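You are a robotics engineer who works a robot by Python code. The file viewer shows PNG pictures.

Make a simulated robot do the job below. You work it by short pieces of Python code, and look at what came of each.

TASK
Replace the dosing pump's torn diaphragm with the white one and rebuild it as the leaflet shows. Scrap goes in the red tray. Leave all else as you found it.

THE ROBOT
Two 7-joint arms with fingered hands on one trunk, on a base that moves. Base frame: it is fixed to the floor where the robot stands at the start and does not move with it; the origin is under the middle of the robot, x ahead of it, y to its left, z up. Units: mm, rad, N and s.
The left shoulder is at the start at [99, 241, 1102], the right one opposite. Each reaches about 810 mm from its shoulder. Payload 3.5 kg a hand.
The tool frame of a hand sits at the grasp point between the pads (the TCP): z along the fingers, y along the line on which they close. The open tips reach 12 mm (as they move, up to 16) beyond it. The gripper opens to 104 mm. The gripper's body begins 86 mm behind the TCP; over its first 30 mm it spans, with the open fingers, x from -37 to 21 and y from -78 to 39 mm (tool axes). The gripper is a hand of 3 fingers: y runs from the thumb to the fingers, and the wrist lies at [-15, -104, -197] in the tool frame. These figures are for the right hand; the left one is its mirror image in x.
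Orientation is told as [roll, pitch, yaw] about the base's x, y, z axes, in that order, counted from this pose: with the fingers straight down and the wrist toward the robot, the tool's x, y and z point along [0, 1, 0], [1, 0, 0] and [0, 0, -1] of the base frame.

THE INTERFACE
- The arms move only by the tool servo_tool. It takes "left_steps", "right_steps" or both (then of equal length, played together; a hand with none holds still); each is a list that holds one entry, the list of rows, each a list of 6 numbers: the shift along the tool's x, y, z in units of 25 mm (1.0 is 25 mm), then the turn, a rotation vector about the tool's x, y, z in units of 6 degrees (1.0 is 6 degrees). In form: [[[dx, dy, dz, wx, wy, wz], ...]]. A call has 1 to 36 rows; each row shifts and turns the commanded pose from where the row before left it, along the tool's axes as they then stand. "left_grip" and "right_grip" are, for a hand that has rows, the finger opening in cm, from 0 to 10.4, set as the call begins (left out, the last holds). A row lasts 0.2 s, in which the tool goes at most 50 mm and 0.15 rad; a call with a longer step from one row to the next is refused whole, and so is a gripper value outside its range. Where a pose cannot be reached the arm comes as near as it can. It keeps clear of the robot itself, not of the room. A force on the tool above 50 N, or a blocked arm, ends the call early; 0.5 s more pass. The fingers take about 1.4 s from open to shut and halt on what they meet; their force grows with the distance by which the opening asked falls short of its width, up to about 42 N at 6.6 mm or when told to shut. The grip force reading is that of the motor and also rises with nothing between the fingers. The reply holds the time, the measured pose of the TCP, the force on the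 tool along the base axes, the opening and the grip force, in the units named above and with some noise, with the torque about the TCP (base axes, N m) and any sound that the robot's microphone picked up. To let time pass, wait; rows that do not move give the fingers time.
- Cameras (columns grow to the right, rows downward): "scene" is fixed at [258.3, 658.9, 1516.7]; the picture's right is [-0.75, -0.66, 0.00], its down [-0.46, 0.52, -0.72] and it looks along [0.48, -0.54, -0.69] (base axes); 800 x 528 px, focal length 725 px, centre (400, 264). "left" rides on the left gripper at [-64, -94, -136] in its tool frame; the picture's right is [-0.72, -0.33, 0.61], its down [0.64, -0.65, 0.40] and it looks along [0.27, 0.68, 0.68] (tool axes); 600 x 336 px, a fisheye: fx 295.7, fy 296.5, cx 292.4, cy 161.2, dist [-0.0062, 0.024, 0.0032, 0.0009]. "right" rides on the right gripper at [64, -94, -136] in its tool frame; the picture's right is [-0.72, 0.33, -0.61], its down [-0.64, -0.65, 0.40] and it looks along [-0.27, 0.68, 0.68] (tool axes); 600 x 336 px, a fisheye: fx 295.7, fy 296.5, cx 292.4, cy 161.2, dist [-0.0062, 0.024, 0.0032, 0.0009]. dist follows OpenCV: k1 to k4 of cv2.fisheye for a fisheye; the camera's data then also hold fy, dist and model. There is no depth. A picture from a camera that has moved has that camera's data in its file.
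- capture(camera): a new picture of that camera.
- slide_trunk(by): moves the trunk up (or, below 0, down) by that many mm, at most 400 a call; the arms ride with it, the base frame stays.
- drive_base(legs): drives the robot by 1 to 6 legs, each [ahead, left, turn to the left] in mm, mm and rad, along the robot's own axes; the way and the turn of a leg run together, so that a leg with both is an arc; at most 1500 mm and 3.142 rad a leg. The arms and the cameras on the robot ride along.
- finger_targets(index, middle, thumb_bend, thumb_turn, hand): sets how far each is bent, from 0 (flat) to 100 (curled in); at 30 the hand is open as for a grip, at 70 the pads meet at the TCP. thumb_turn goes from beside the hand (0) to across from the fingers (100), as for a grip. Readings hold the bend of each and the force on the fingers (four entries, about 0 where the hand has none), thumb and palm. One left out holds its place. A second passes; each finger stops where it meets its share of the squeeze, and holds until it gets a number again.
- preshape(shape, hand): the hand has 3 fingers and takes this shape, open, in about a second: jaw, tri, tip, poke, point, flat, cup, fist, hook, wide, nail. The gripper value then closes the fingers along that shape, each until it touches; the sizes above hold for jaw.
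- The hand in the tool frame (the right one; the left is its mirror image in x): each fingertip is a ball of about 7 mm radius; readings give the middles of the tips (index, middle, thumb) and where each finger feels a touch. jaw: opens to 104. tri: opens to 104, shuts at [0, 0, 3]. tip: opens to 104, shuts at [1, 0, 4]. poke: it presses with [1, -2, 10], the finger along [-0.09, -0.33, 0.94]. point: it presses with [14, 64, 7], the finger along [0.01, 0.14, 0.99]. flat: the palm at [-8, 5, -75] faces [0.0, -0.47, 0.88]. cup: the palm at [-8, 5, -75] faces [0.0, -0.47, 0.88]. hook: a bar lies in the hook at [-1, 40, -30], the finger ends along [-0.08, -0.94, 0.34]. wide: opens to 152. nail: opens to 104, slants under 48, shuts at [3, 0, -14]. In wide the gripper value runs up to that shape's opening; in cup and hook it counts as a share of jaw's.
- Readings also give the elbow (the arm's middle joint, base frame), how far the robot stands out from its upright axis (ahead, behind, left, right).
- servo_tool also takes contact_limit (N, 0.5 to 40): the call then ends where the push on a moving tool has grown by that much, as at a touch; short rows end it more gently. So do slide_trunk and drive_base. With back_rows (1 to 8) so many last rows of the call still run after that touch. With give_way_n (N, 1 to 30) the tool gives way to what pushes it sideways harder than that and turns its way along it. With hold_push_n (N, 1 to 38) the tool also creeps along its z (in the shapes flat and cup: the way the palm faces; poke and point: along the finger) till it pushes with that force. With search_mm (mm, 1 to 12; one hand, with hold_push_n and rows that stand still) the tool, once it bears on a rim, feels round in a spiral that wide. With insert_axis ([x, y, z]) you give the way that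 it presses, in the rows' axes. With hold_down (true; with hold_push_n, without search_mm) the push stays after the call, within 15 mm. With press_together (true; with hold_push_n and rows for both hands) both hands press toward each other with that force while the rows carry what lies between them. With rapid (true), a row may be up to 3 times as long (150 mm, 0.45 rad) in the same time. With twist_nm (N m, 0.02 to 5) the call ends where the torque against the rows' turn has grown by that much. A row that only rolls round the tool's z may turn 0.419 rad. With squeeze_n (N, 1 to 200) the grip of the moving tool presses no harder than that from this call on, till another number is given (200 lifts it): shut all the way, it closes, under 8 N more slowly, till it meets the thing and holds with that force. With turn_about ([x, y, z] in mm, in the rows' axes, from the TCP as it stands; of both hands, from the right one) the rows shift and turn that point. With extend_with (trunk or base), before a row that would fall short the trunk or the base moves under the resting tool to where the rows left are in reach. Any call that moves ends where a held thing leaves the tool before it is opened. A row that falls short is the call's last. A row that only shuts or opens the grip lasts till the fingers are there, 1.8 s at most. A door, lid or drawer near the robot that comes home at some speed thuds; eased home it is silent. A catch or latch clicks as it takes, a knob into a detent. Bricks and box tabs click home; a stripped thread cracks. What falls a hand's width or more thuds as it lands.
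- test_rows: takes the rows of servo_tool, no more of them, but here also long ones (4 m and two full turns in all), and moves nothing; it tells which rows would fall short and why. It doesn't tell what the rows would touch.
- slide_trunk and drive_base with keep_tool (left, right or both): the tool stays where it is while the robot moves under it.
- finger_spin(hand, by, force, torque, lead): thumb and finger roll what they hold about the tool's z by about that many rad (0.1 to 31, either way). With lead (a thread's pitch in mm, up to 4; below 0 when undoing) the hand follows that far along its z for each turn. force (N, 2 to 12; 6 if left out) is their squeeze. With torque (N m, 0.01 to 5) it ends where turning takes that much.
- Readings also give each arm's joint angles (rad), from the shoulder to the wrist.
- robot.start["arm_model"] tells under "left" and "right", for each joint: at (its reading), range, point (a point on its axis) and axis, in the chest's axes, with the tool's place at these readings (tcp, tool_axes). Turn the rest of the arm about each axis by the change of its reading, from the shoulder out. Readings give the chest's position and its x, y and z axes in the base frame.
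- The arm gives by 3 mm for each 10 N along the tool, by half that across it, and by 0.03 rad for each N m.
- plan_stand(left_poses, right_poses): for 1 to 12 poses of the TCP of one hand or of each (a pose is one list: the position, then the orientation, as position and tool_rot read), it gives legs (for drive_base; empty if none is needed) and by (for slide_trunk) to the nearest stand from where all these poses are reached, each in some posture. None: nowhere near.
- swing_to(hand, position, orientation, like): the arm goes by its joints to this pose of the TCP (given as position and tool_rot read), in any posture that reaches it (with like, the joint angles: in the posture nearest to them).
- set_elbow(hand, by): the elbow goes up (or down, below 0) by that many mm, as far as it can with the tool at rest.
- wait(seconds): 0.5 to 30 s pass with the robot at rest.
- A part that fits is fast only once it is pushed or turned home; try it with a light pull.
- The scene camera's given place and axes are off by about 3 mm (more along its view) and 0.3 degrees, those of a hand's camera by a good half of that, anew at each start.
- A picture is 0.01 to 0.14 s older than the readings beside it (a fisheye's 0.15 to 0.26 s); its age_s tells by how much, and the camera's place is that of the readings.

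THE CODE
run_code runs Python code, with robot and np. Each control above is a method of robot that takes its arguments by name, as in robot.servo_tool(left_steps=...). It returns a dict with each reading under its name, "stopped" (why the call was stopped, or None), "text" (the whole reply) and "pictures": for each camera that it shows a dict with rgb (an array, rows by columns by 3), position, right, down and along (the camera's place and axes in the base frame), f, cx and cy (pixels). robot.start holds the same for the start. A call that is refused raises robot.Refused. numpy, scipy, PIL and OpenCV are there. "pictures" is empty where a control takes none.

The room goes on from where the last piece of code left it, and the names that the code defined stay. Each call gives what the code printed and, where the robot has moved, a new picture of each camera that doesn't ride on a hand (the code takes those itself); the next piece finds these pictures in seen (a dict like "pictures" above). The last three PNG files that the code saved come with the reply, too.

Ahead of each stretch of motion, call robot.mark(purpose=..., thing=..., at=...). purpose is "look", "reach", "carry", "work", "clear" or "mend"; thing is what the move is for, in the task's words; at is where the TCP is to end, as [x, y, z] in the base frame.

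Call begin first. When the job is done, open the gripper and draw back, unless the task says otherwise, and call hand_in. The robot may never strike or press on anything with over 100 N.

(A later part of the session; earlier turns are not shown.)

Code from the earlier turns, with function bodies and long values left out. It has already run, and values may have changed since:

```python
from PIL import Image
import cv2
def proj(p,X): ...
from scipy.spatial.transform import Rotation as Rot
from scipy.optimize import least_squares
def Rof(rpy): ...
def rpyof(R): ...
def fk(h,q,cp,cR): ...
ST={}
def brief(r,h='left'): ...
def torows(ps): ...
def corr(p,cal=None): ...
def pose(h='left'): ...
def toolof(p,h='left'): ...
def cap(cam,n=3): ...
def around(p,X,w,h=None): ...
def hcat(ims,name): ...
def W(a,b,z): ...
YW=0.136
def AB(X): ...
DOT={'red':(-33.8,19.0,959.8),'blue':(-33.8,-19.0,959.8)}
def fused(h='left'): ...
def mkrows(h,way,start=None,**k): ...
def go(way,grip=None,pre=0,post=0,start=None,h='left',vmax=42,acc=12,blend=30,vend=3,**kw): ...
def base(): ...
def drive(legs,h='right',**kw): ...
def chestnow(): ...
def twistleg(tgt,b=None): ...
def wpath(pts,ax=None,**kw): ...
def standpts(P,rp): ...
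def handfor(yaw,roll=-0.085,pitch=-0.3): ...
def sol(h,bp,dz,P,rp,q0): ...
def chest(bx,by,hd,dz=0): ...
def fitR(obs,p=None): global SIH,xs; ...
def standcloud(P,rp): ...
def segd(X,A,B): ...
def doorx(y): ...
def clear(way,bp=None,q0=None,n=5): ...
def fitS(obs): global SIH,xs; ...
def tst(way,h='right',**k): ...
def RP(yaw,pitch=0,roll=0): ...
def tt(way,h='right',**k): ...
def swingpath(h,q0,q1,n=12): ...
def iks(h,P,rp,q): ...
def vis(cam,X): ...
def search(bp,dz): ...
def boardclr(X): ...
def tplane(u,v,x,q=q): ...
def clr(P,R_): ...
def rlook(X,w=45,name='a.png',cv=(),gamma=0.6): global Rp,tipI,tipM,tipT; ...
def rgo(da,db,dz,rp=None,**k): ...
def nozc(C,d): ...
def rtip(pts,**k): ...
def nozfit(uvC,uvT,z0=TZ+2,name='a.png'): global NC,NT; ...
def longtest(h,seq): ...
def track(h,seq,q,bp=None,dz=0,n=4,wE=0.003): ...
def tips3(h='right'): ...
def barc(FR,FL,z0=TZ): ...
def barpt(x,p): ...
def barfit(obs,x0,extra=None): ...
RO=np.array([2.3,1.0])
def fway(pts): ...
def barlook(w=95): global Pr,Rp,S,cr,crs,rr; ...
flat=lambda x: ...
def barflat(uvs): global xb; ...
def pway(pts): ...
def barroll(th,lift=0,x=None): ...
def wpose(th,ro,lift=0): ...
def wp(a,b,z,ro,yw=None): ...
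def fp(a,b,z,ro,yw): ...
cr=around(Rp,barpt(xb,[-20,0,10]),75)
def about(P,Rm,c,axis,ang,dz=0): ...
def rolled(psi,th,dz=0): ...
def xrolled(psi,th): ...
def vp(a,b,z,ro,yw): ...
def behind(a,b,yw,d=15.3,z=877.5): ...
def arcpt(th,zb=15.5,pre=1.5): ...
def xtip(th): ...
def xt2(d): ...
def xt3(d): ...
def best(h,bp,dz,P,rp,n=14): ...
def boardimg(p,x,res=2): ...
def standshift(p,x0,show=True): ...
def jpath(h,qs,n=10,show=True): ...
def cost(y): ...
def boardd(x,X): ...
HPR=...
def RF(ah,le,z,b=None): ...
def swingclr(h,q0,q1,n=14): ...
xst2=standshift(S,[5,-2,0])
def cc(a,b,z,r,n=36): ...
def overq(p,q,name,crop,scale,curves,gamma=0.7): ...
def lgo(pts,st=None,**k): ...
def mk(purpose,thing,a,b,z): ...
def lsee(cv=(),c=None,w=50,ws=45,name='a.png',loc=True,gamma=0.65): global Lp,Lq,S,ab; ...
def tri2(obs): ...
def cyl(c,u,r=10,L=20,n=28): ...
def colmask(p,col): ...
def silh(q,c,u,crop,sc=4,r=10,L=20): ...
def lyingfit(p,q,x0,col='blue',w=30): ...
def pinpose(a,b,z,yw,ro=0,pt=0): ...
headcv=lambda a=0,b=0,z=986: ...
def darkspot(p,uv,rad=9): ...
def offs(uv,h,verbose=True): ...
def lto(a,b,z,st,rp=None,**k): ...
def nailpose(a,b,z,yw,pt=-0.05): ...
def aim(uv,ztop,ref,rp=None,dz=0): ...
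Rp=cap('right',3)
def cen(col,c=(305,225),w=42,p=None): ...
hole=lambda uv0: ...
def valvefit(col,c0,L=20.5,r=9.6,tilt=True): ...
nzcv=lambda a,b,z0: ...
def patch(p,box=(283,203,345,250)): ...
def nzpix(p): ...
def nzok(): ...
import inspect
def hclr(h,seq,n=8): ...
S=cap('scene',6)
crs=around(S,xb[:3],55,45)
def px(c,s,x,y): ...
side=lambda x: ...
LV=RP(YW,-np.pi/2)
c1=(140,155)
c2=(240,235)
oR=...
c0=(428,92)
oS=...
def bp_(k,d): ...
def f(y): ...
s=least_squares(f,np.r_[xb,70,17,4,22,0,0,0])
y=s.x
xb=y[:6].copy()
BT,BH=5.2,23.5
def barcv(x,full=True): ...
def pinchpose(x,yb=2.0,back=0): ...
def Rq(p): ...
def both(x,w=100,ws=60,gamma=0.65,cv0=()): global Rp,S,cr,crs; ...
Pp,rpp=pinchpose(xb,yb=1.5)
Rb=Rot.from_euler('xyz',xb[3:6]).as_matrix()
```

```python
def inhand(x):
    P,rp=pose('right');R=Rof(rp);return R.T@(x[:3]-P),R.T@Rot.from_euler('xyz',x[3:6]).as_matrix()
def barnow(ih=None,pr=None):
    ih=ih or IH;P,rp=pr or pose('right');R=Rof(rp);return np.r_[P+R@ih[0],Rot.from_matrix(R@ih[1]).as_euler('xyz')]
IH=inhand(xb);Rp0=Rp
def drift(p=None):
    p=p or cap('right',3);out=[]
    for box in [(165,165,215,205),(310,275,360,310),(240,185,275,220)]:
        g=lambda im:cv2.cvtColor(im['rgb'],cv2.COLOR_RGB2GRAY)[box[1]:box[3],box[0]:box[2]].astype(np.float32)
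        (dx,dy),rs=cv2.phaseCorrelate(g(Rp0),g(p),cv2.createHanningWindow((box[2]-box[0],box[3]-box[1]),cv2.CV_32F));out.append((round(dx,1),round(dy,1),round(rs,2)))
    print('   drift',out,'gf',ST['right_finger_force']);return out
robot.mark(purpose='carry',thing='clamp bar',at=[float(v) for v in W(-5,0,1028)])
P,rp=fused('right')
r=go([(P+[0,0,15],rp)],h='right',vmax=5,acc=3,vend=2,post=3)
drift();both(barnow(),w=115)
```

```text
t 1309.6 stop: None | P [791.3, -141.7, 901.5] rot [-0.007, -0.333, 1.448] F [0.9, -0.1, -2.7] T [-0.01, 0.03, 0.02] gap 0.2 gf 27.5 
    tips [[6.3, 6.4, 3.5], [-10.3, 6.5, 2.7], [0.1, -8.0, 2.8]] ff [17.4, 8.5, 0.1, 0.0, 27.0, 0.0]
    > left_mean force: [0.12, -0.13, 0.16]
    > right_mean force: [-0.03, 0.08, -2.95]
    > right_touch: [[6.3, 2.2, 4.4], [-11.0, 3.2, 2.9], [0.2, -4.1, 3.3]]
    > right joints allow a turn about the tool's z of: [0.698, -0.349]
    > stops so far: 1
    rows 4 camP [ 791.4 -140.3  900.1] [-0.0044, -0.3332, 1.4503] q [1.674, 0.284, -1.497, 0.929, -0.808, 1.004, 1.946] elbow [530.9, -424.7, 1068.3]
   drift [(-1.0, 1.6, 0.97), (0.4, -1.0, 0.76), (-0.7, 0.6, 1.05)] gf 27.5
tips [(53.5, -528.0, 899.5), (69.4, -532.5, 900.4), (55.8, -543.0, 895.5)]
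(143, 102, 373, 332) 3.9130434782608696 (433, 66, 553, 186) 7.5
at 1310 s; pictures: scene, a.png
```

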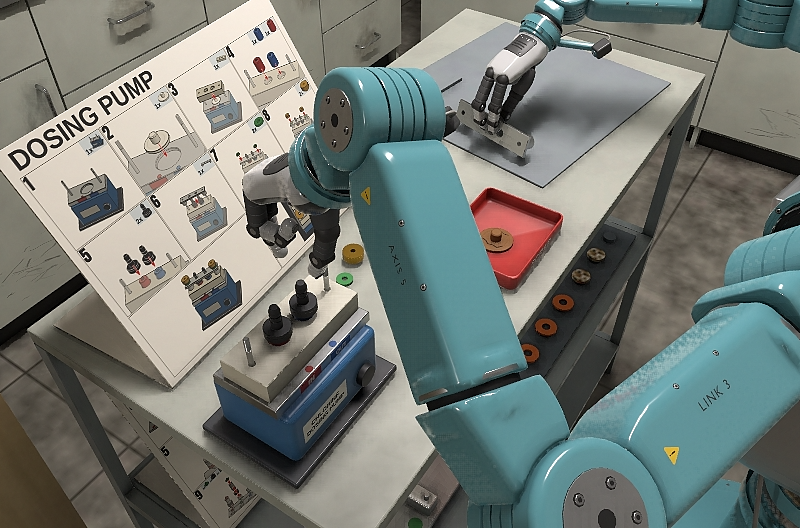

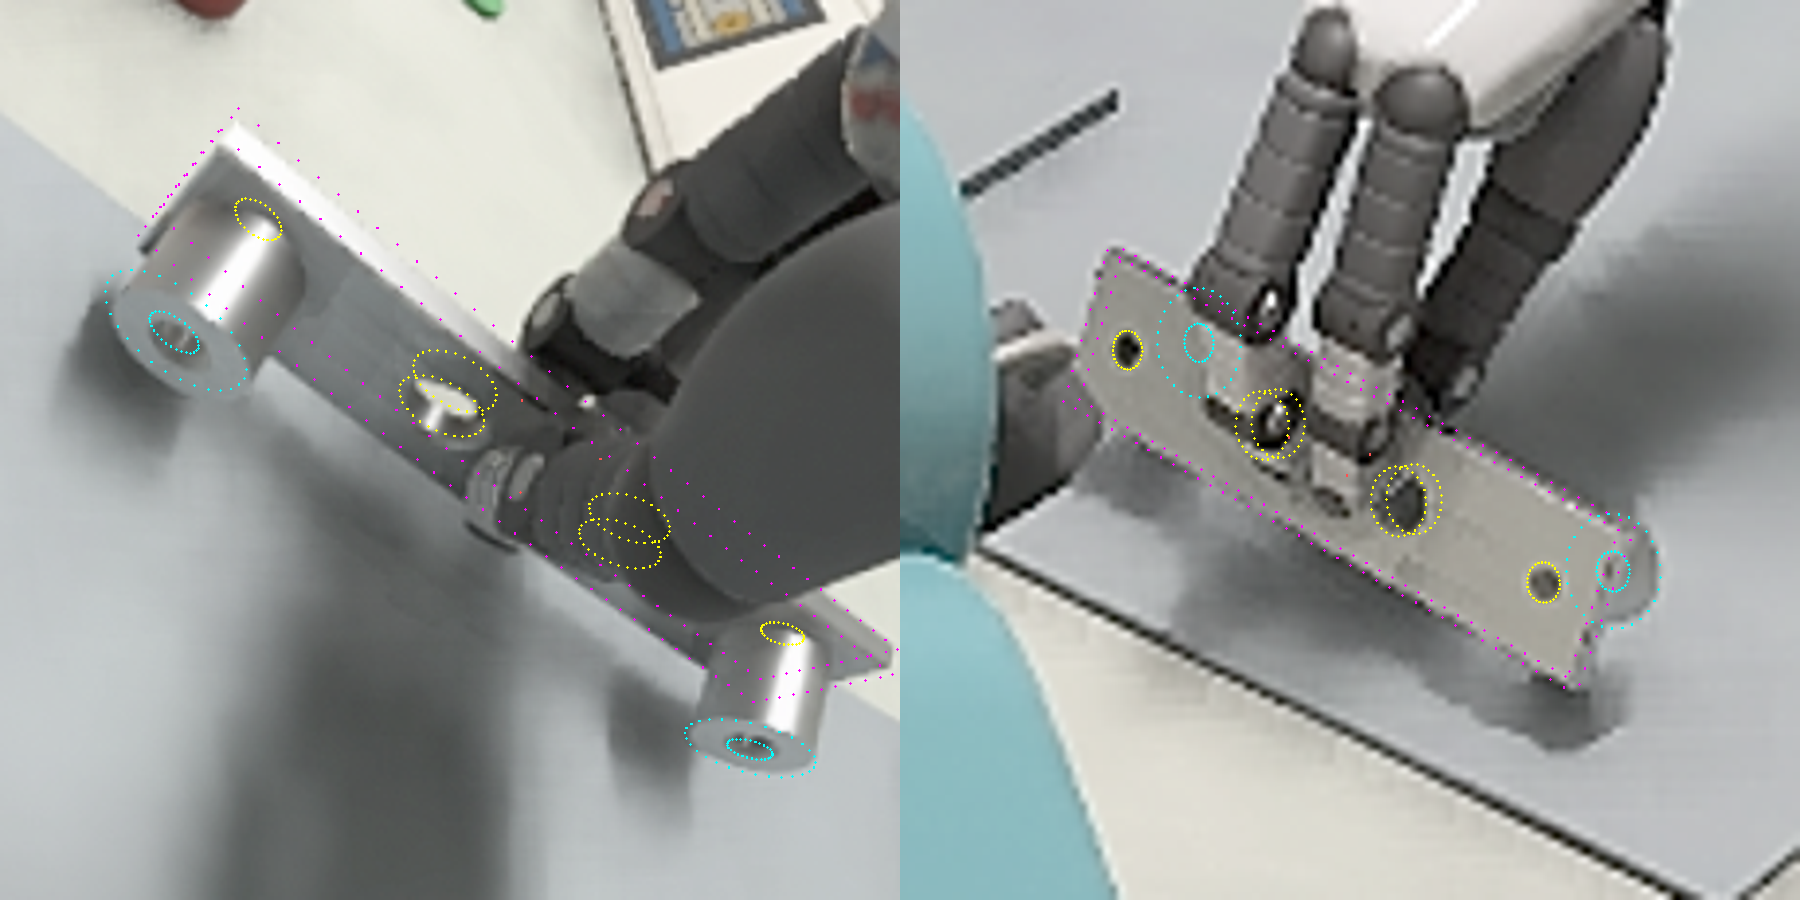

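```python
Rp0=cap('right',3);brief(robot.wait(seconds=1.5),'right');drift()
BS=np.array([0,300,0.2]);b0=base()
def rebase(P,R,bf,bt):
    "pose given with the base at bf -> the same arm pose with the base at bt"
    Rz=Rot.from_euler('z',bt[2]-bf[2]).as_matrix();return np.r_[bt[:2],0]+Rz@(P-np.r_[bf[:2],0]),Rz@R
Pc_,Rc_=rebase(W(-95,0,1075),Rof(LV),BS,b0);rc_=rpyof(Rc_);print(AB(Pc_),rc_)
P,rp=fused('right')
def slerp(r1,r2,s): return rpyof(Rof(r1)@Rot.from_rotvec(Rot.from_matrix(Rof(r1).T@Rof(r2)).as_rotvec()*s).as_matrix())
way=[(P+[0,0,25],rp),(P+(Pc_-P)*[0.4,0.4,0.55],slerp(rp,rc_,0.35)),(Pc_,rc_)]
track('right',[(P,rp)]+way,ST['right_joint angles'],n=6,wE=0.01)
prev=(P,rp)
for w_ in way:
    for s_ in (0.5,1):
        Pk=prev[0]+(w_[0]-prev[0])*s_;R=Rof(slerp(prev[1],w_[1],s_));X=Pk+HPR[:,:3]@R.T;xk=barnow(pr=(Pk,rpyof(R)))
        print('hand low',(X[:,2]-HPR[:,3])[6:].round(),'bar low',min(c[:,2].min() for c in barcv(xk)).round(),AB(X[-1]))
    prev=w_
rows=mkrows('right',way,vmax=14,acc=3,blend=30,vend=1.5);print(len(rows),robot.test_rows(right_steps=[rows[:36]])['text'].split('\n')[0])
```

```text
t 1311.1 stop: None | P [791.3, -141.7, 901.3] rot [-0.007, -0.333, 1.448] F [1.0, -0.1, -3.2] T [0.03, 0.02, 0.02] gap 0.2 gf 28.3 
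    tips [[6.3, 6.4, 3.5], [-10.3, 6.5, 2.7], [0.1, -8.0, 2.8]] ff [17.5, 8.4, 0.1, 0.0, 27.1, 0.0]
    > left_mean force: [-0.06, -0.1, -0.08]
    > right_mean force: [0.14, 0.03, -3.03]
    > right_touch: [[6.2, 2.4, 4.0], [-11.0, 2.6, 3.4], [0.4, -3.7, 2.5]]
    > stops so far: 1
   drift [(0.1, -0.0, 1.0), (0.0, 0.0, 1.0), (-0.0, -0.0, 1.01)] gf 28.3
solution.py:74: UserWarning: Gimbal lock detected. Setting third angle to zero since it is not possible to uniquely determine all angles.
(-13.5, -572.8, 1075.0) [-0.15 -1.57  0.  ]
(57.6, -536.6, 900.6) err 0.0 [ 1.67  0.29 -1.49  0.92 -0.81  1.01  1.95] margin 0.69 elbow (-239.3, -778.5, 1066.1)
(57.6, -536.6, 925.6) err 0.0 [ 1.67  0.29 -1.38  0.94 -0.92  1.07  2.02] margin 0.69 elbow (-239.3, -779.2, 1068.8)
(29.2, -551.0, 996.5) err 0.0 [ 1.19  0.6  -0.87  1.87 -2.06  0.6   2.97] margin 0.03 elbow (-329.7, -854.1, 968.0)
(-13.5, -572.8, 1075.0) err 4.7 [ 0.31 -0.29 -0.5   2.04 -1.9  -0.33  1.37] margin 0.0 elbow (-439.1, -566.6, 819.3)
hand low [ 981.  957.  986. 1015.] bar low 891.0 (28.3, -697.2, 1065.4)
hand low [ 994.  969.  998. 1028.] bar low 904.0 (28.3, -697.2, 1077.9)
hand low [1028.  989.  997. 1031.] bar low 928.0 (-53.5, -705.1, 1081.2)
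hand low [1057. 1002.  991. 1022.] bar low 957.0 (-125.1, -693.5, 1072.5)
hand low [1073.  994.  959.  965.] bar low 996.0 (-205.0, -626.1, 1015.3)
code490:14: UserWarning: Gimbal lock detected. Setting third angle to zero since it is not possible to uniquely determine all angles.
  Pk=prev[0]+(w_[0]-prev[0])*s_;R=Rof(slerp(prev[1],w_[1],s_));X=Pk+HPR[:,:3]@R.T;xk=barnow(pr=(Pk,rpyof(R)))
hand low [1083.  992.  956.  921.] bar low 1053.0 (-206.3, -529.8, 971.0)
52 every row is in reach
at 1311 s; pictures: scene
```

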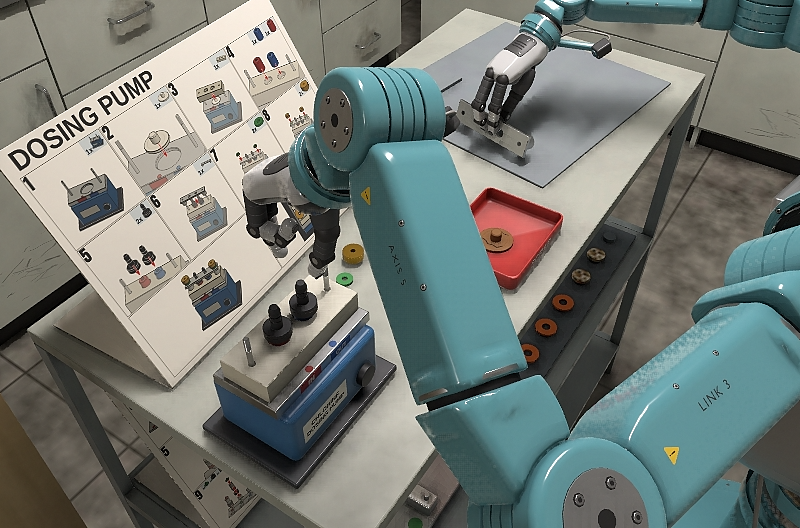

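```python
import warnings;warnings.filterwarnings('ignore')
q_now=np.array(ST['right_joint angles'])
P1=P+np.array([-5,-5,70]);q1=iks('right',P1,rp,q_now)
q2=iks('right',Pc_,rc_,[0.95,0.24,-1.06,1.62,-1.45,-1.09,1.68])
cp,cR=chestnow()
def jpath(q1,q2,n=11):
    for s_ in np.linspace(0,1,n):
        p,R,pts=fk('right',q1+(q2-q1)*s_,cp,cR);X=p+HPR[:,:3]@R.T;xk=barnow(pr=(p,rpyof(R)))
        B=np.vstack(barcv(xk))
        print(round(s_,1),'tcp',AB(p),'wrist',AB(pts[5]),'elbow',AB(pts[3]),'hand low',(X[:,2]-HPR[:,3]).min().round(),'bar low',B[:,2].min().round(),'board',boardd(xst2,B).min().round(),'y',R[:,1].round(2))
jpath(q1,q2)
```

```text
err 0.0 [ 1.81  0.32 -1.52  0.99 -0.77  1.05  2.05] margin 0.72 elbow (-242.2, -791.1, 1107.4)
err 0.0 [ 0.81  0.24 -1.03  2.03 -1.38 -1.12  1.29] margin 0.48 elbow (-350.7, -743.1, 860.8)
0.0 tcp (52.0, -540.8, 970.6) wrist (22.6, -702.0, 1122.9) elbow (-242.2, -791.1, 1107.4) hand low 947.0 bar low 949.0 board 218.0 y [0.11 0.94 0.33]
0.1 tcp (65.9, -502.1, 949.5) wrist (12.2, -671.8, 1085.1) elbow (-241.8, -788.8, 1079.3) hand low 923.0 bar low 919.0 board 175.0 y [0.07 0.91 0.42]
0.2 tcp (74.9, -466.2, 940.2) wrist (-3.5, -643.2, 1052.4) elbow (-244.1, -786.0, 1051.3) hand low 910.0 bar low 902.0 board 140.0 y [0.03 0.86 0.51]
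0.3 tcp (79.3, -436.1, 942.9) wrist (-23.5, -616.9, 1025.4) elbow (-249.0, -782.5, 1023.6) hand low 910.0 bar low 897.0 board 117.0 y [-0.   0.8  0.6]
0.4 tcp (79.6, -415.0, 956.6) wrist (-46.7, -593.5, 1003.9) elbow (-256.5, -778.4, 996.6) hand low 916.0 bar low 906.0 board 111.0 y [-0.03  0.72  0.69]
0.5 tcp (76.0, -405.9, 978.7) wrist (-72.1, -573.4, 987.9) elbow (-266.6, -773.8, 970.4) hand low 908.0 bar low 926.0 board 121.0 y [-0.05  0.63  0.77]
0.6 tcp (68.6, -411.3, 1005.8) wrist (-98.8, -556.9, 976.9) elbow (-279.0, -768.6, 945.4) hand low 908.0 bar low 954.0 board 139.0 y [-0.06  0.53  0.85]
0.7 tcp (56.9, -432.2, 1033.5) wrist (-126.1, -544.3, 970.3) elbow (-293.8, -762.9, 921.6) hand low 915.0 bar low 986.0 board 159.0 y [-0.06  0.41  0.91]
0.8 tcp (40.2, -468.0, 1057.0) wrist (-153.4, -535.6, 967.5) elbow (-310.8, -756.8, 899.5) hand low 918.0 bar low 1016.0 board 184.0 y [-0.05  0.29  0.96]
0.9 tcp (17.2, -516.3, 1072.0) wrist (-180.3, -530.9, 967.8) elbow (-329.8, -750.2, 879.1) hand low 918.0 bar low 1040.0 board 222.0 y [-0.03  0.15  0.99]
1.0 tcp (-13.5, -572.8, 1075.0) wrist (-206.6, -529.9, 970.5) elbow (-350.7, -743.1, 860.8) hand low 921.0 bar low 1053.0 board 274.0 y [-0.  0.  1.]
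at 1311 s; pictures: none, as the robot has not moved
```

```python
P1=P+np.array([-10,-25,125])
r=go([(P+[0,0,25],rp),(P1,rp)],h='right',vmax=14,acc=3,vend=2,post=1)
drift()
q1=np.array(ST['right_joint angles']);cp,cR=chestnow()
jpath(q1,q2)
```

```text
t 1314.3 stop: None | P [782.0, -167.2, 1025.4] rot [-0.007, -0.333, 1.448] F [-0.1, 0.2, -2.8] T [0.01, 0.02, 0.02] gap 0.2 gf 28.1 
    tips [[6.3, 6.4, 3.5], [-10.3, 6.5, 2.7], [0.6, -7.3, 3.6]] ff [17.6, 7.9, 0.0, 0.1, 26.4, 0.0]
    > right_touch: [[6.6, 2.6, 3.8], [-11.5, 3.1, 2.7], [1.1, -3.8, 3.3]]
    > right joints allow a turn about the tool's z of: [0.698, -0.349]
    > stops so far: 1
    rows 14 camP [ 781.  -165.8 1026.1] [-0.0056, -0.3339, 1.45] q [1.888, 0.361, -1.463, 0.995, -0.775, 1.143, 2.115] elbow [526.7, -447.1, 1130.2]
   drift [(-0.1, -1.4, 0.87), (-1.0, 0.4, 0.65), (-0.2, -0.5, 1.09)] gf 28.1
0.0 tcp (44.6, -561.3, 1025.1) wrist (15.0, -722.5, 1177.3) elbow (-249.5, -801.7, 1131.5) hand low 1002.0 bar low 1003.0 board 250.0 y [0.11 0.94 0.33]
0.1 tcp (63.9, -521.7, 998.0) wrist (10.1, -691.4, 1133.5) elbow (-246.2, -798.9, 1101.3) hand low 971.0 bar low 967.0 board 203.0 y [0.07 0.91 0.42]
0.2 tcp (76.6, -484.4, 982.2) wrist (-1.5, -661.5, 1094.4) elbow (-246.1, -795.5, 1071.0) hand low 952.0 bar low 943.0 board 165.0 y [0.03 0.86 0.51]
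0.3 tcp (83.2, -452.2, 978.3) wrist (-18.7, -633.6, 1060.5) elbow (-249.0, -791.3, 1040.7) hand low 945.0 bar low 932.0 board 138.0 y [-0.02  0.8   0.6 ]
0.4 tcp (84.3, -428.4, 985.6) wrist (-40.3, -608.3, 1032.3) elbow (-255.1, -786.4, 1011.0) hand low 944.0 bar low 935.0 board 127.0 y [-0.05  0.72  0.69]
0.5 tcp (80.6, -416.4, 1001.9) wrist (-65.2, -586.0, 1009.8) elbow (-264.1, -780.8, 982.1) hand low 929.0 bar low 949.0 board 132.0 y [-0.07  0.63  0.77]
0.6 tcp (72.4, -418.8, 1023.8) wrist (-92.3, -567.1, 992.8) elbow (-276.2, -774.5, 954.3) hand low 924.0 bar low 971.0 board 146.0 y [-0.08  0.53  0.84]
0.7 tcp (59.6, -437.1, 1046.8) wrist (-120.7, -551.9, 981.0) elbow (-291.0, -767.5, 928.0) hand low 926.0 bar low 998.0 board 164.0 y [-0.08  0.42  0.91]
0.8 tcp (41.9, -470.7, 1066.0) wrist (-149.6, -540.6, 973.8) elbow (-308.5, -759.9, 903.5) hand low 924.0 bar low 1025.0 board 188.0 y [-0.06  0.29  0.95]
0.9 tcp (18.0, -517.4, 1076.6) wrist (-178.3, -533.3, 970.5) elbow (-328.5, -751.8, 881.0) hand low 921.0 bar low 1044.0 board 224.0 y [-0.04  0.15  0.99]
1.0 tcp (-13.5, -572.8, 1075.0) wrist (-206.6, -529.9, 970.5) elbow (-350.7, -743.1, 860.8) hand low 921.0 bar low 1053.0 board 274.0 y [-0.  0.  1.]
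at 1314 s; pictures: scene
```

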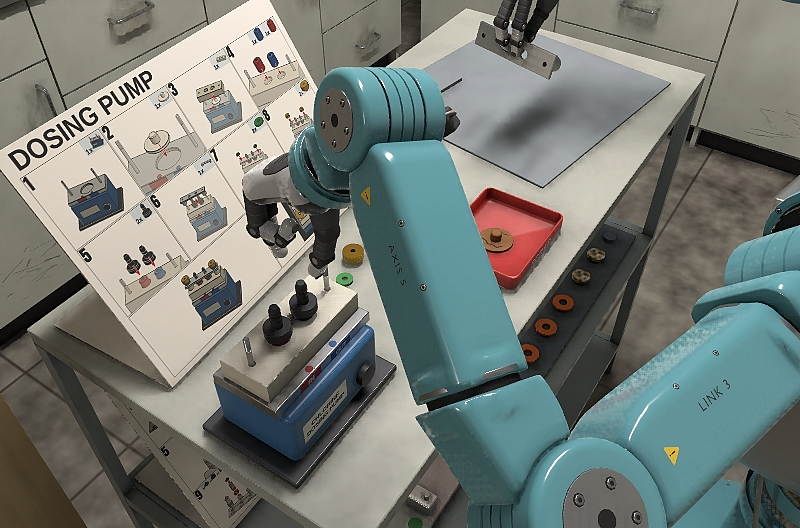

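```python
print(Rof(rc_).round(3))
r=brief(robot.swing_to(hand='right',position=[float(v) for v in Pc_],orientation=[float(v) for v in rc_],like=[float(v) for v in q2]),'right')
print(r['right_joint angles'],AB(r['right_elbow']))
drift();both(barnow(),w=115)
```

```text
[[ 0.15  0.    0.99]
 [ 0.99 -0.   -0.15]
 [-0.    1.   -0.  ]]
Traceback (most recent call last):
  File "code493", line 2, in <module>
    r=brief(robot.swing_to(hand='right',position=[float(v) for v in Pc_],orientation=[float(v) for v in rc_],like=[float(v) for v in q2]),'right')
            ~~~~~~~~~~~~~~^^^^^^^^^^^^^^^^^^^^^^^^^^^^^^^^^^^^^^^^^^^^^^^^^^^^^^^^^^^^^^^^^^^^^^^^^^^^^^^^^^^^^^^^^^^^^^^^^^^^^^^^^^^^^^^
Refused: it found no way there; nothing moved
at 1314 s; pictures: scene
```

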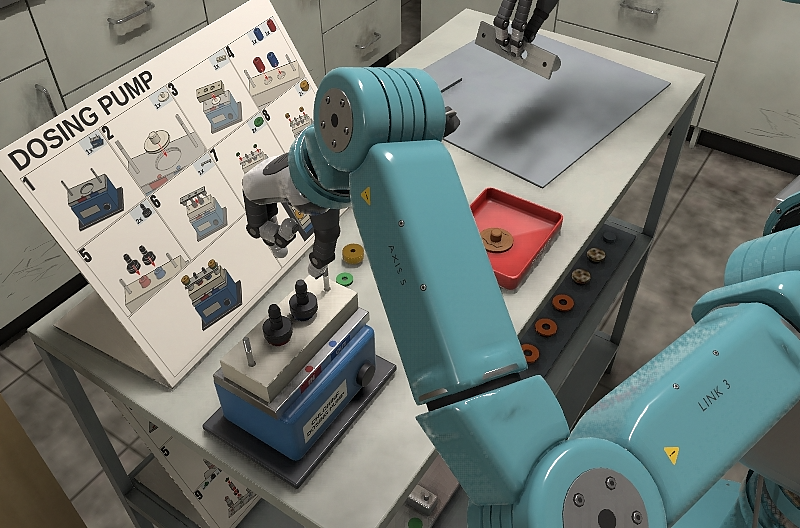

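```python
def jrows(h,qs,n):
    cp,cR=chestnow();P,rp=fused(h);p0,R0,_=fk(h,qs[0],cp,cR);dR=Rof(rp)@R0.T;dP=P-p0
    ss=np.linspace(0,1,n+1);ss=0.5*ss+0.5*(ss*ss*(3-2*ss));poses=[]
    for s_ in ss:
        q=np.array([np.interp(s_,np.linspace(0,1,len(qs)),[k[j] for k in qs]) for j in range(7)]);p,R,_=fk(h,q,cp,cR);poses.append((p+dP,dR@R))
    return [[float(x) for x in r_] for r_ in torows(poses)]
rows=jrows('right',[q1,q2],34);print(np.abs(rows).max(0))
print(robot.test_rows(right_steps=[rows])['text'].split('\n')[0])
for k in (14,20,26): print(k,robot.test_rows(right_steps=[rows[:k]])['text'].split('\n')[0])
print(robot.plan_stand(right_poses=[[float(v) for v in np.r_[Pc_,rc_]]])['text'][:400])
print(robot.test_rows(right_steps=[rows])['text'])
```

```text
[0.55 0.34 0.38 0.4  0.63 0.42]
every row is in reach
14 every row is in reach
20 every row is in reach
26 every row is in reach
legs: []
by: 0.0
every row is in reach
right fingertips at the last pose, as now bent (base frame): [[731.0, -181.0, 1082.0], [727.0, -198.0, 1083.0], [729.0, -186.0, 1068.0]]
at 1314 s; pictures: scene
```

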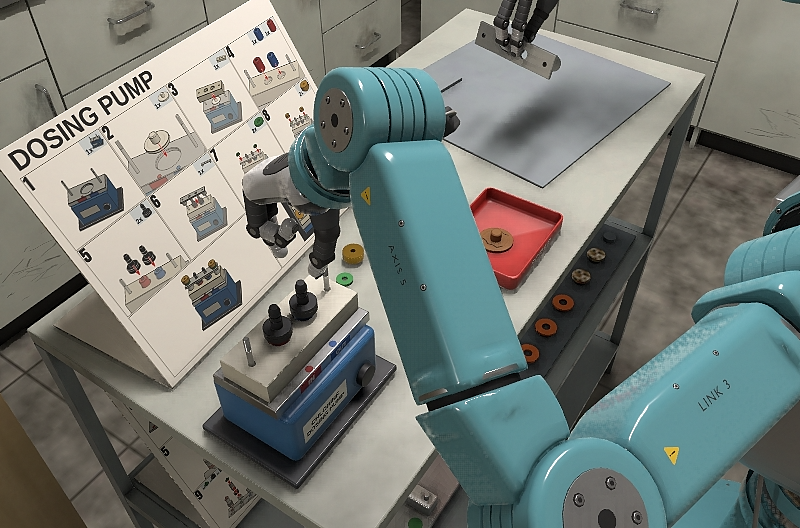

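```python
r=brief(robot.servo_tool(right_steps=[rows+[[0]*6]*2]),'right')
print(r['right_joint angles'],AB(r['right_elbow']))
drift();both(barnow(),w=115)
```

```text
t 1321.6 stop: None | P [726.0, -187.2, 1074.5] rot [0.416, -1.562, -0.562] F [-0.9, -0.1, -2.3] T [0.02, 0.03, -0.04] gap 0.1 gf 27.8 
    tips [[6.3, 6.4, 3.5], [-10.6, 5.6, 3.0], [0.9, -9.6, 3.7]] ff [16.7, 7.4, 0.0, 0.1, 28.0, 0.0]
    > left_mean force: [0.24, -0.22, -0.1]
    > right_mean force: [-0.31, 0.01, -2.87]
    > right_touch: [[5.7, 2.2, 3.5], [-11.1, 2.7, 2.8], [1.1, -4.0, 3.6]]
    > right joints allow a turn about the tool's z of: [1.047, -5.061]
    > stops so far: 1
[0.78, 0.222, -0.993, 2.049, -1.386, -1.079, 1.265] (-354.6, -739.5, 853.8)
   drift [(0.5, -1.3, 0.05), (-2.8, 0.9, 0.18), (-0.5, -0.6, 0.17)] gf 27.8
tips [(-8.9, -567.5, 1080.0), (-14.2, -583.6, 1079.2), (-10.3, -572.7, 1064.0)]
(143, 102, 373, 332) 3.9130434782608696 (499, -35, 619, 84) 7.5
at 1322 s; pictures: scene, a.png
```

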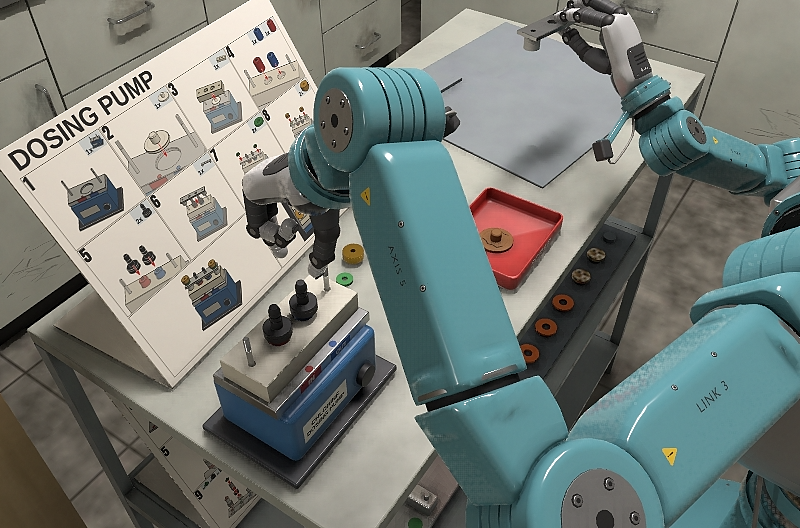

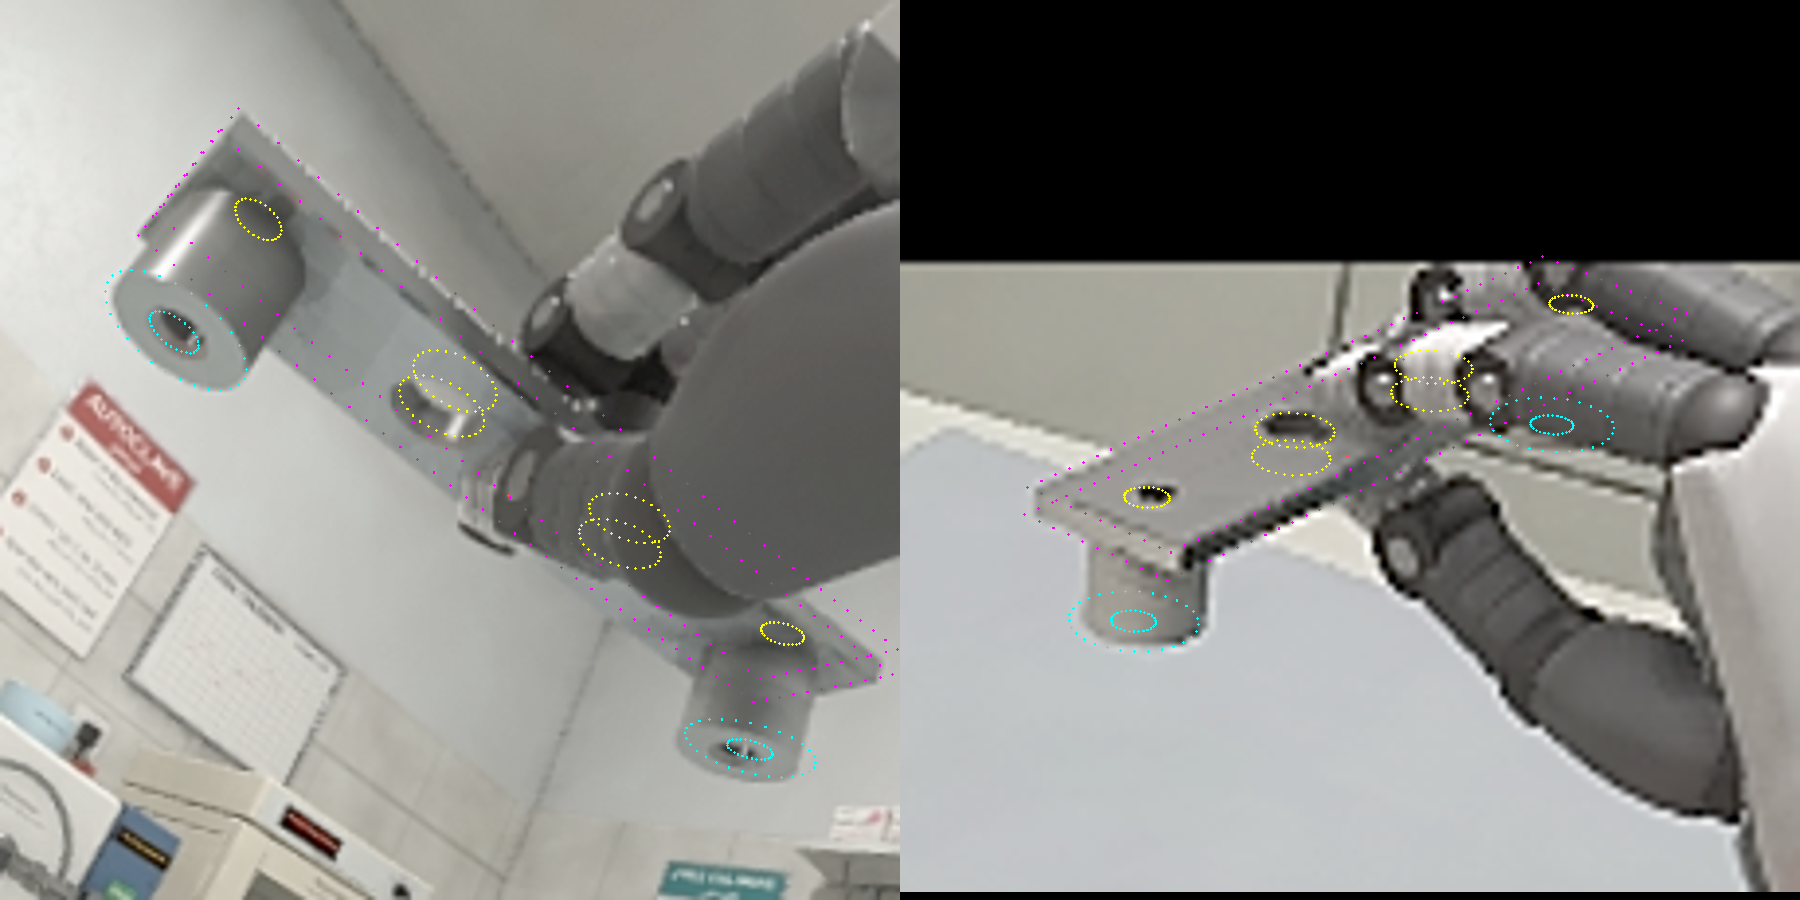

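```python
leg=twistleg(BS);print(np.round(leg,3));b0=base()
def arc(leg,s,b):
    v=np.array(leg[:2])*s;th=leg[2]*s
    d=v if abs(th)<1e-6 else np.array([[np.sin(th),-(1-np.cos(th))],[1-np.cos(th),np.sin(th)]])/th@v
    c,s_=np.cos(b[2]),np.sin(b[2]);return np.array([b[0]+c*d[0]-s_*d[1],b[1]+s_*d[0]+c*d[1],b[2]+th])
PL,rl=fused('left');PR,rr=fused('right')
for s_ in np.linspace(0,1,6):
    bk=arc(leg,s_,b0);pl,Rl=rebase(PL,Rof(rl),b0,bk);pr_,Rr_=rebase(PR,Rof(rr),b0,bk)
    print(bk.round(2),'left',AB(pl),'wrist',(pl+Rl@[15,-104,-197]).round(),'right',AB(pr_),'r elbow',AB(rebase(np.array(ST['right_elbow']),np.eye(3),b0,bk)[0]))
```

```text
[-147.42  398.1     0.29]
[167.5 -88.4  -0.1] left (-1.8, -20.1, 1061.6) wrist [ 549.  361. 1256.] right (-14.1, -572.5, 1073.7) r elbow (-354.6, -739.5, 853.8)
[143.29  -7.03  -0.04] left (-37.1, 95.7, 1061.6) wrist [ 498.  464. 1256.] right (-16.8, -456.5, 1073.7) r elbow (-346.9, -643.2, 853.8)
[114.33  72.76   0.02] left (-79.2, 209.3, 1061.6) wrist [ 440.  564. 1256.] right (-26.4, -340.8, 1073.7) r elbow (-344.8, -546.7, 853.8)
[ 80.71 150.72   0.08] left (-127.9, 320.1, 1061.6) wrist [ 377.  661. 1256.] right (-42.7, -225.9, 1073.7) r elbow (-348.5, -450.2, 853.8)
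[ 42.56 226.55   0.14] left (-183.1, 427.9, 1061.6) wrist [ 308.  753. 1256.] right (-65.8, -112.1, 1073.7) r elbow (-357.9, -354.1, 853.8)
[  0.  300.    0.2] left (-244.5, 532.2, 1061.6) wrist [ 234.  841. 1256.] right (-95.6, 0.0, 1073.7) r elbow (-372.9, -258.7, 853.8)
at 1322 s; pictures: none, as the robot has not moved
```

```python
Rp0=cap('right',3)
r=drive([leg])
print(r['left_wrist_force'],r['chest position'])
both(barnow(),w=115)
Image.fromarray((255*(Rp['rgb']/255.)**0.7).astype(np.uint8)).resize((1500,840),Image.LANCZOS).save('r.png')
```

```text
t 1324.5 stop: None | P [561.1, 379.2, 1075.3] rot [0.355, -1.562, -0.208] F [0.1, -0.1, -3.5] T [-0.03, 0.08, -0.02] gap 0.1 gf 27.5 
    tips [[6.3, 6.4, 3.5], [-11.3, 6.9, 3.3], [0.9, -9.6, 3.7]] ff [16.6, 7.5, 0.0, 0.0, 27.9, 0.0]
    > right_touch: [[6.2, 2.4, 4.1], [-10.7, 2.4, 2.4], [0.5, -3.4, 3.9]]
    > stops so far: 1
    base [2.1, 310.3, 0.197] stands out [577.0, 240.0, 602.0, 352.0]
[-0.2, -0.3, 0.5] [79.1, 326.9, 1104.2]
tips [(-92.3, 17.7, 1080.4), (-92.4, 0.1, 1080.9), (-92.2, 12.3, 1064.4)]
(143, 102, 373, 332) 3.9130434782608696 (297, 253, 417, 373) 7.5
at 1325 s; pictures: scene, a.png, r.png
```

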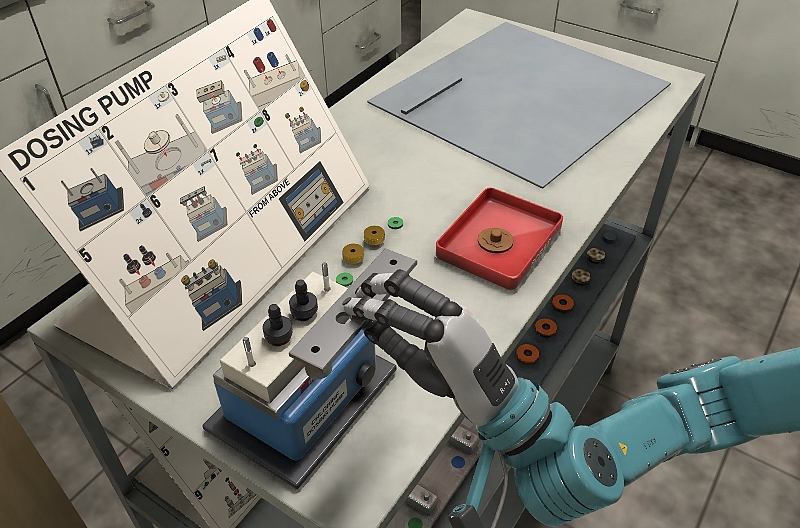

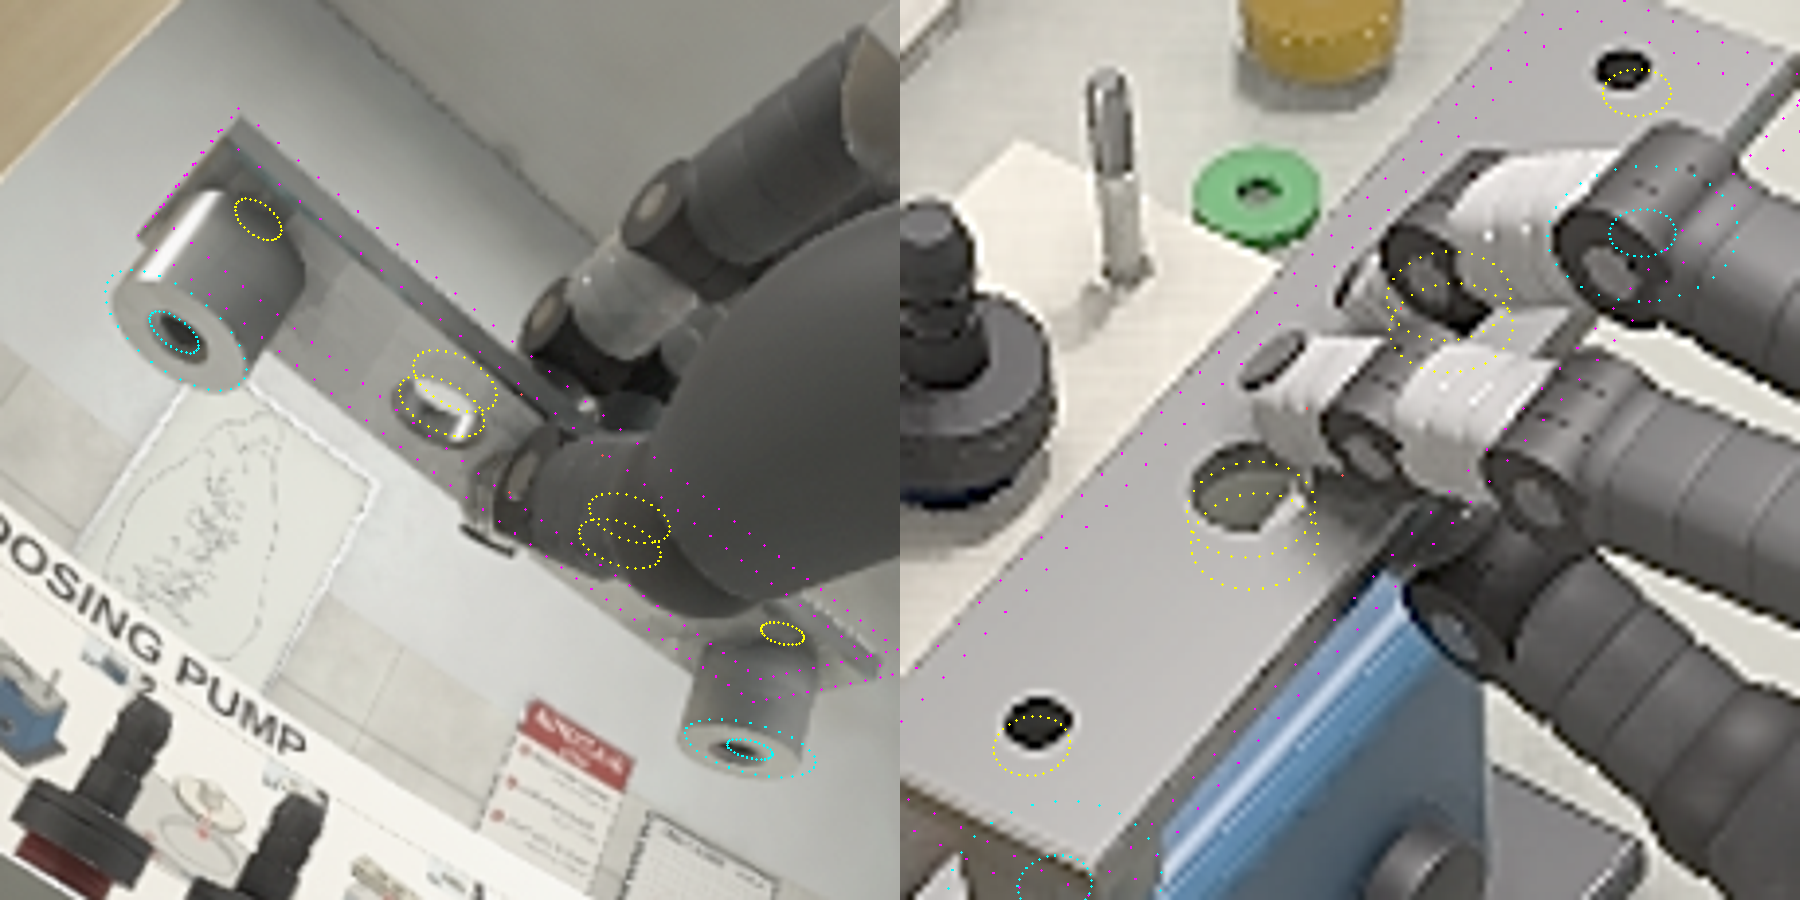

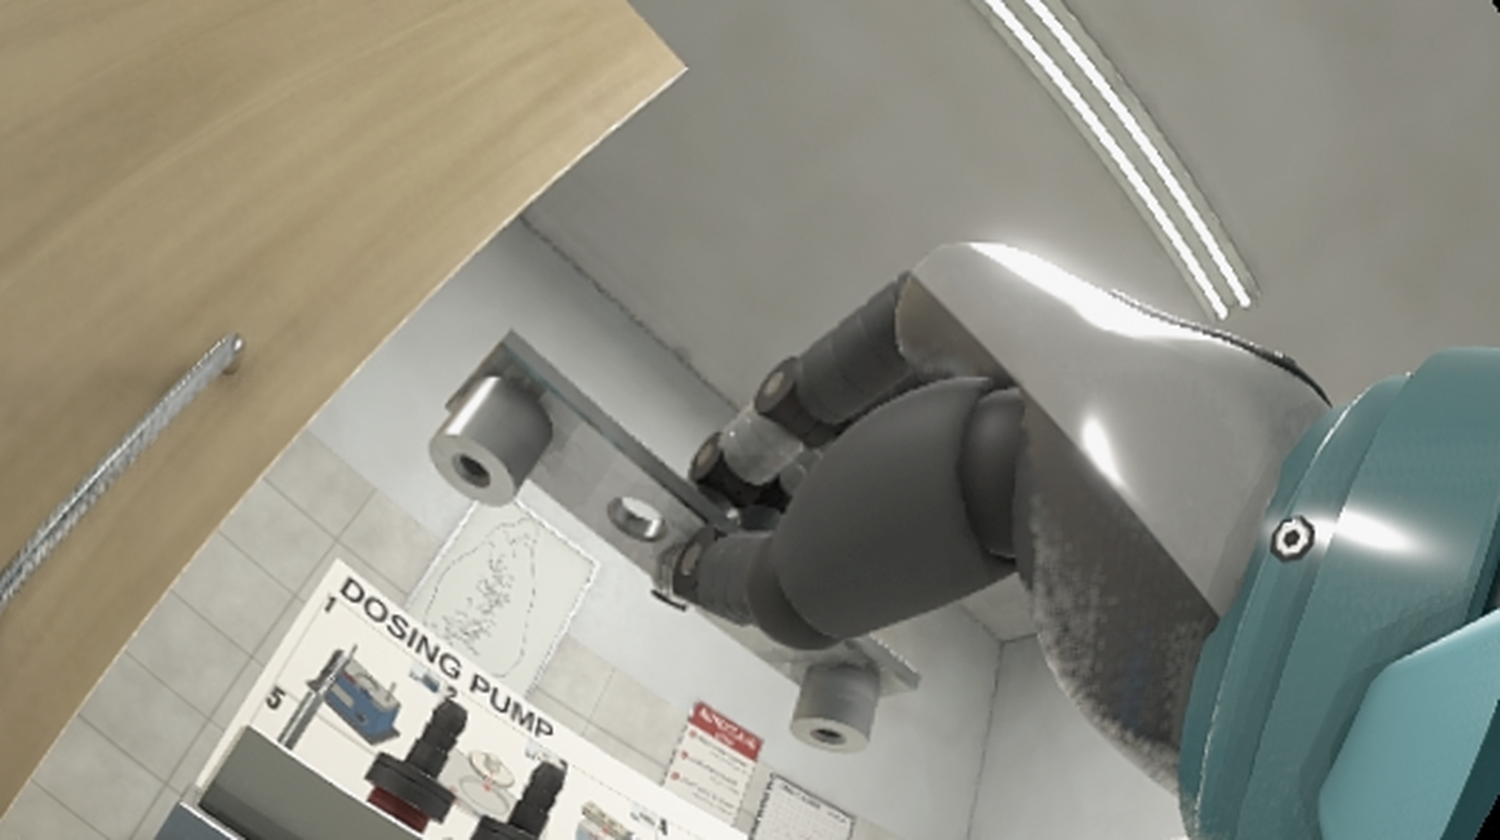

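```python
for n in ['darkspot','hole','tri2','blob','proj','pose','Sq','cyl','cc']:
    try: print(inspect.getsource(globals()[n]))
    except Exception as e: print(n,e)
print(DOT)
xk=barnow()
ims=[]
for p,q,pts in ((Rp,Rq(Rp),[(-58,0,BH),(58,0,BH)]),(S,corr(S),[(-58,0,0),(58,0,0)])):
    for b in pts:
        u,v=proj(q,barpt(xk,b))[0];c=(int(u)-12,int(v)-12,int(u)+12,int(v)+12);print(c);ims.append(overq(p,q,None,c,18,[],0.8))
hcat(ims,'a.png')
```

```text
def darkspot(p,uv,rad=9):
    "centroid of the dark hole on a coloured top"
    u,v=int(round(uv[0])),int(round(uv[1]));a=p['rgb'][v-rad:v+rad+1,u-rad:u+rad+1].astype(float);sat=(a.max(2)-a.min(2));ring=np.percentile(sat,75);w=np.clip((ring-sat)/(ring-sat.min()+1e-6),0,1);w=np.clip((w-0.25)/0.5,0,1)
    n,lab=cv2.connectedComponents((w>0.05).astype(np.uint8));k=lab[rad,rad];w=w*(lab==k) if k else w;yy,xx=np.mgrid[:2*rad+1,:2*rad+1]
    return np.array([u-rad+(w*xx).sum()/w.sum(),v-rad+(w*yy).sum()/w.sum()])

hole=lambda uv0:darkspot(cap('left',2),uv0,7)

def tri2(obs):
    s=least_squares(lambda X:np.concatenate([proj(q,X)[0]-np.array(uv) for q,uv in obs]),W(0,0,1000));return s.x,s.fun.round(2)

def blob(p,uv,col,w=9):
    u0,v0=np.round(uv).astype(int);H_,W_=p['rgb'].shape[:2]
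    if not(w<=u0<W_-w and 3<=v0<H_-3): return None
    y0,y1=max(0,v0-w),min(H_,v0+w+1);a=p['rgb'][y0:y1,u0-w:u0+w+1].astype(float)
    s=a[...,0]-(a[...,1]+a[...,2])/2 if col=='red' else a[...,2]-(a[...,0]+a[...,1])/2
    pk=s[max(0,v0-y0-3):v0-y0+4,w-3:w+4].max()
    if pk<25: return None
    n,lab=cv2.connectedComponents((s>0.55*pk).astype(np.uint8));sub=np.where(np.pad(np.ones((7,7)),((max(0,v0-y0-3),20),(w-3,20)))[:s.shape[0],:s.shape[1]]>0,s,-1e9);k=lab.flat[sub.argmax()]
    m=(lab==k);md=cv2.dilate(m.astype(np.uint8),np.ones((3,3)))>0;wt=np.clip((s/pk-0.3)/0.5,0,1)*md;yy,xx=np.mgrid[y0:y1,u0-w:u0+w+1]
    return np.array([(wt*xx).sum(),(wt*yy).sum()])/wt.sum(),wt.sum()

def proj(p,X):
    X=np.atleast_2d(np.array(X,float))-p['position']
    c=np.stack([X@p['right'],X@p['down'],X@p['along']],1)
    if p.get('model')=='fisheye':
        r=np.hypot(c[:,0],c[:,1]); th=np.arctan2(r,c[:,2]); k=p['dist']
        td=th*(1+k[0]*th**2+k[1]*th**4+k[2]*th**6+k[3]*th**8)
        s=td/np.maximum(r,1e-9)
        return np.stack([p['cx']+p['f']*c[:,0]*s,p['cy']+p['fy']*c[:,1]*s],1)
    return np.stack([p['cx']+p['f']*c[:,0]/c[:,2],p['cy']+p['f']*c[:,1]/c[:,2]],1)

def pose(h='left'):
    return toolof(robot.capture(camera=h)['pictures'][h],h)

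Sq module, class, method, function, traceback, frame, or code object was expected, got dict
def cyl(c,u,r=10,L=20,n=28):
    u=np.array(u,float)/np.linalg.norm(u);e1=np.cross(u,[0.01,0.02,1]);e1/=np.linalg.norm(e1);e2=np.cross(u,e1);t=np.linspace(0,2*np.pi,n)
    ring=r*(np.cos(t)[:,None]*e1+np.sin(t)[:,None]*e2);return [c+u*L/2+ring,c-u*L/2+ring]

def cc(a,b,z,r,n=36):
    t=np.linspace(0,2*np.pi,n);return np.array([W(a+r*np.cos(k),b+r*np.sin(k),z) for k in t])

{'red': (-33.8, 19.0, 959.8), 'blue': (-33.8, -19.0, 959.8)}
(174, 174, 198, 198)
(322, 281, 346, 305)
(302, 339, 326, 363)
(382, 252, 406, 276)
at 1325 s; pictures: a.png
```

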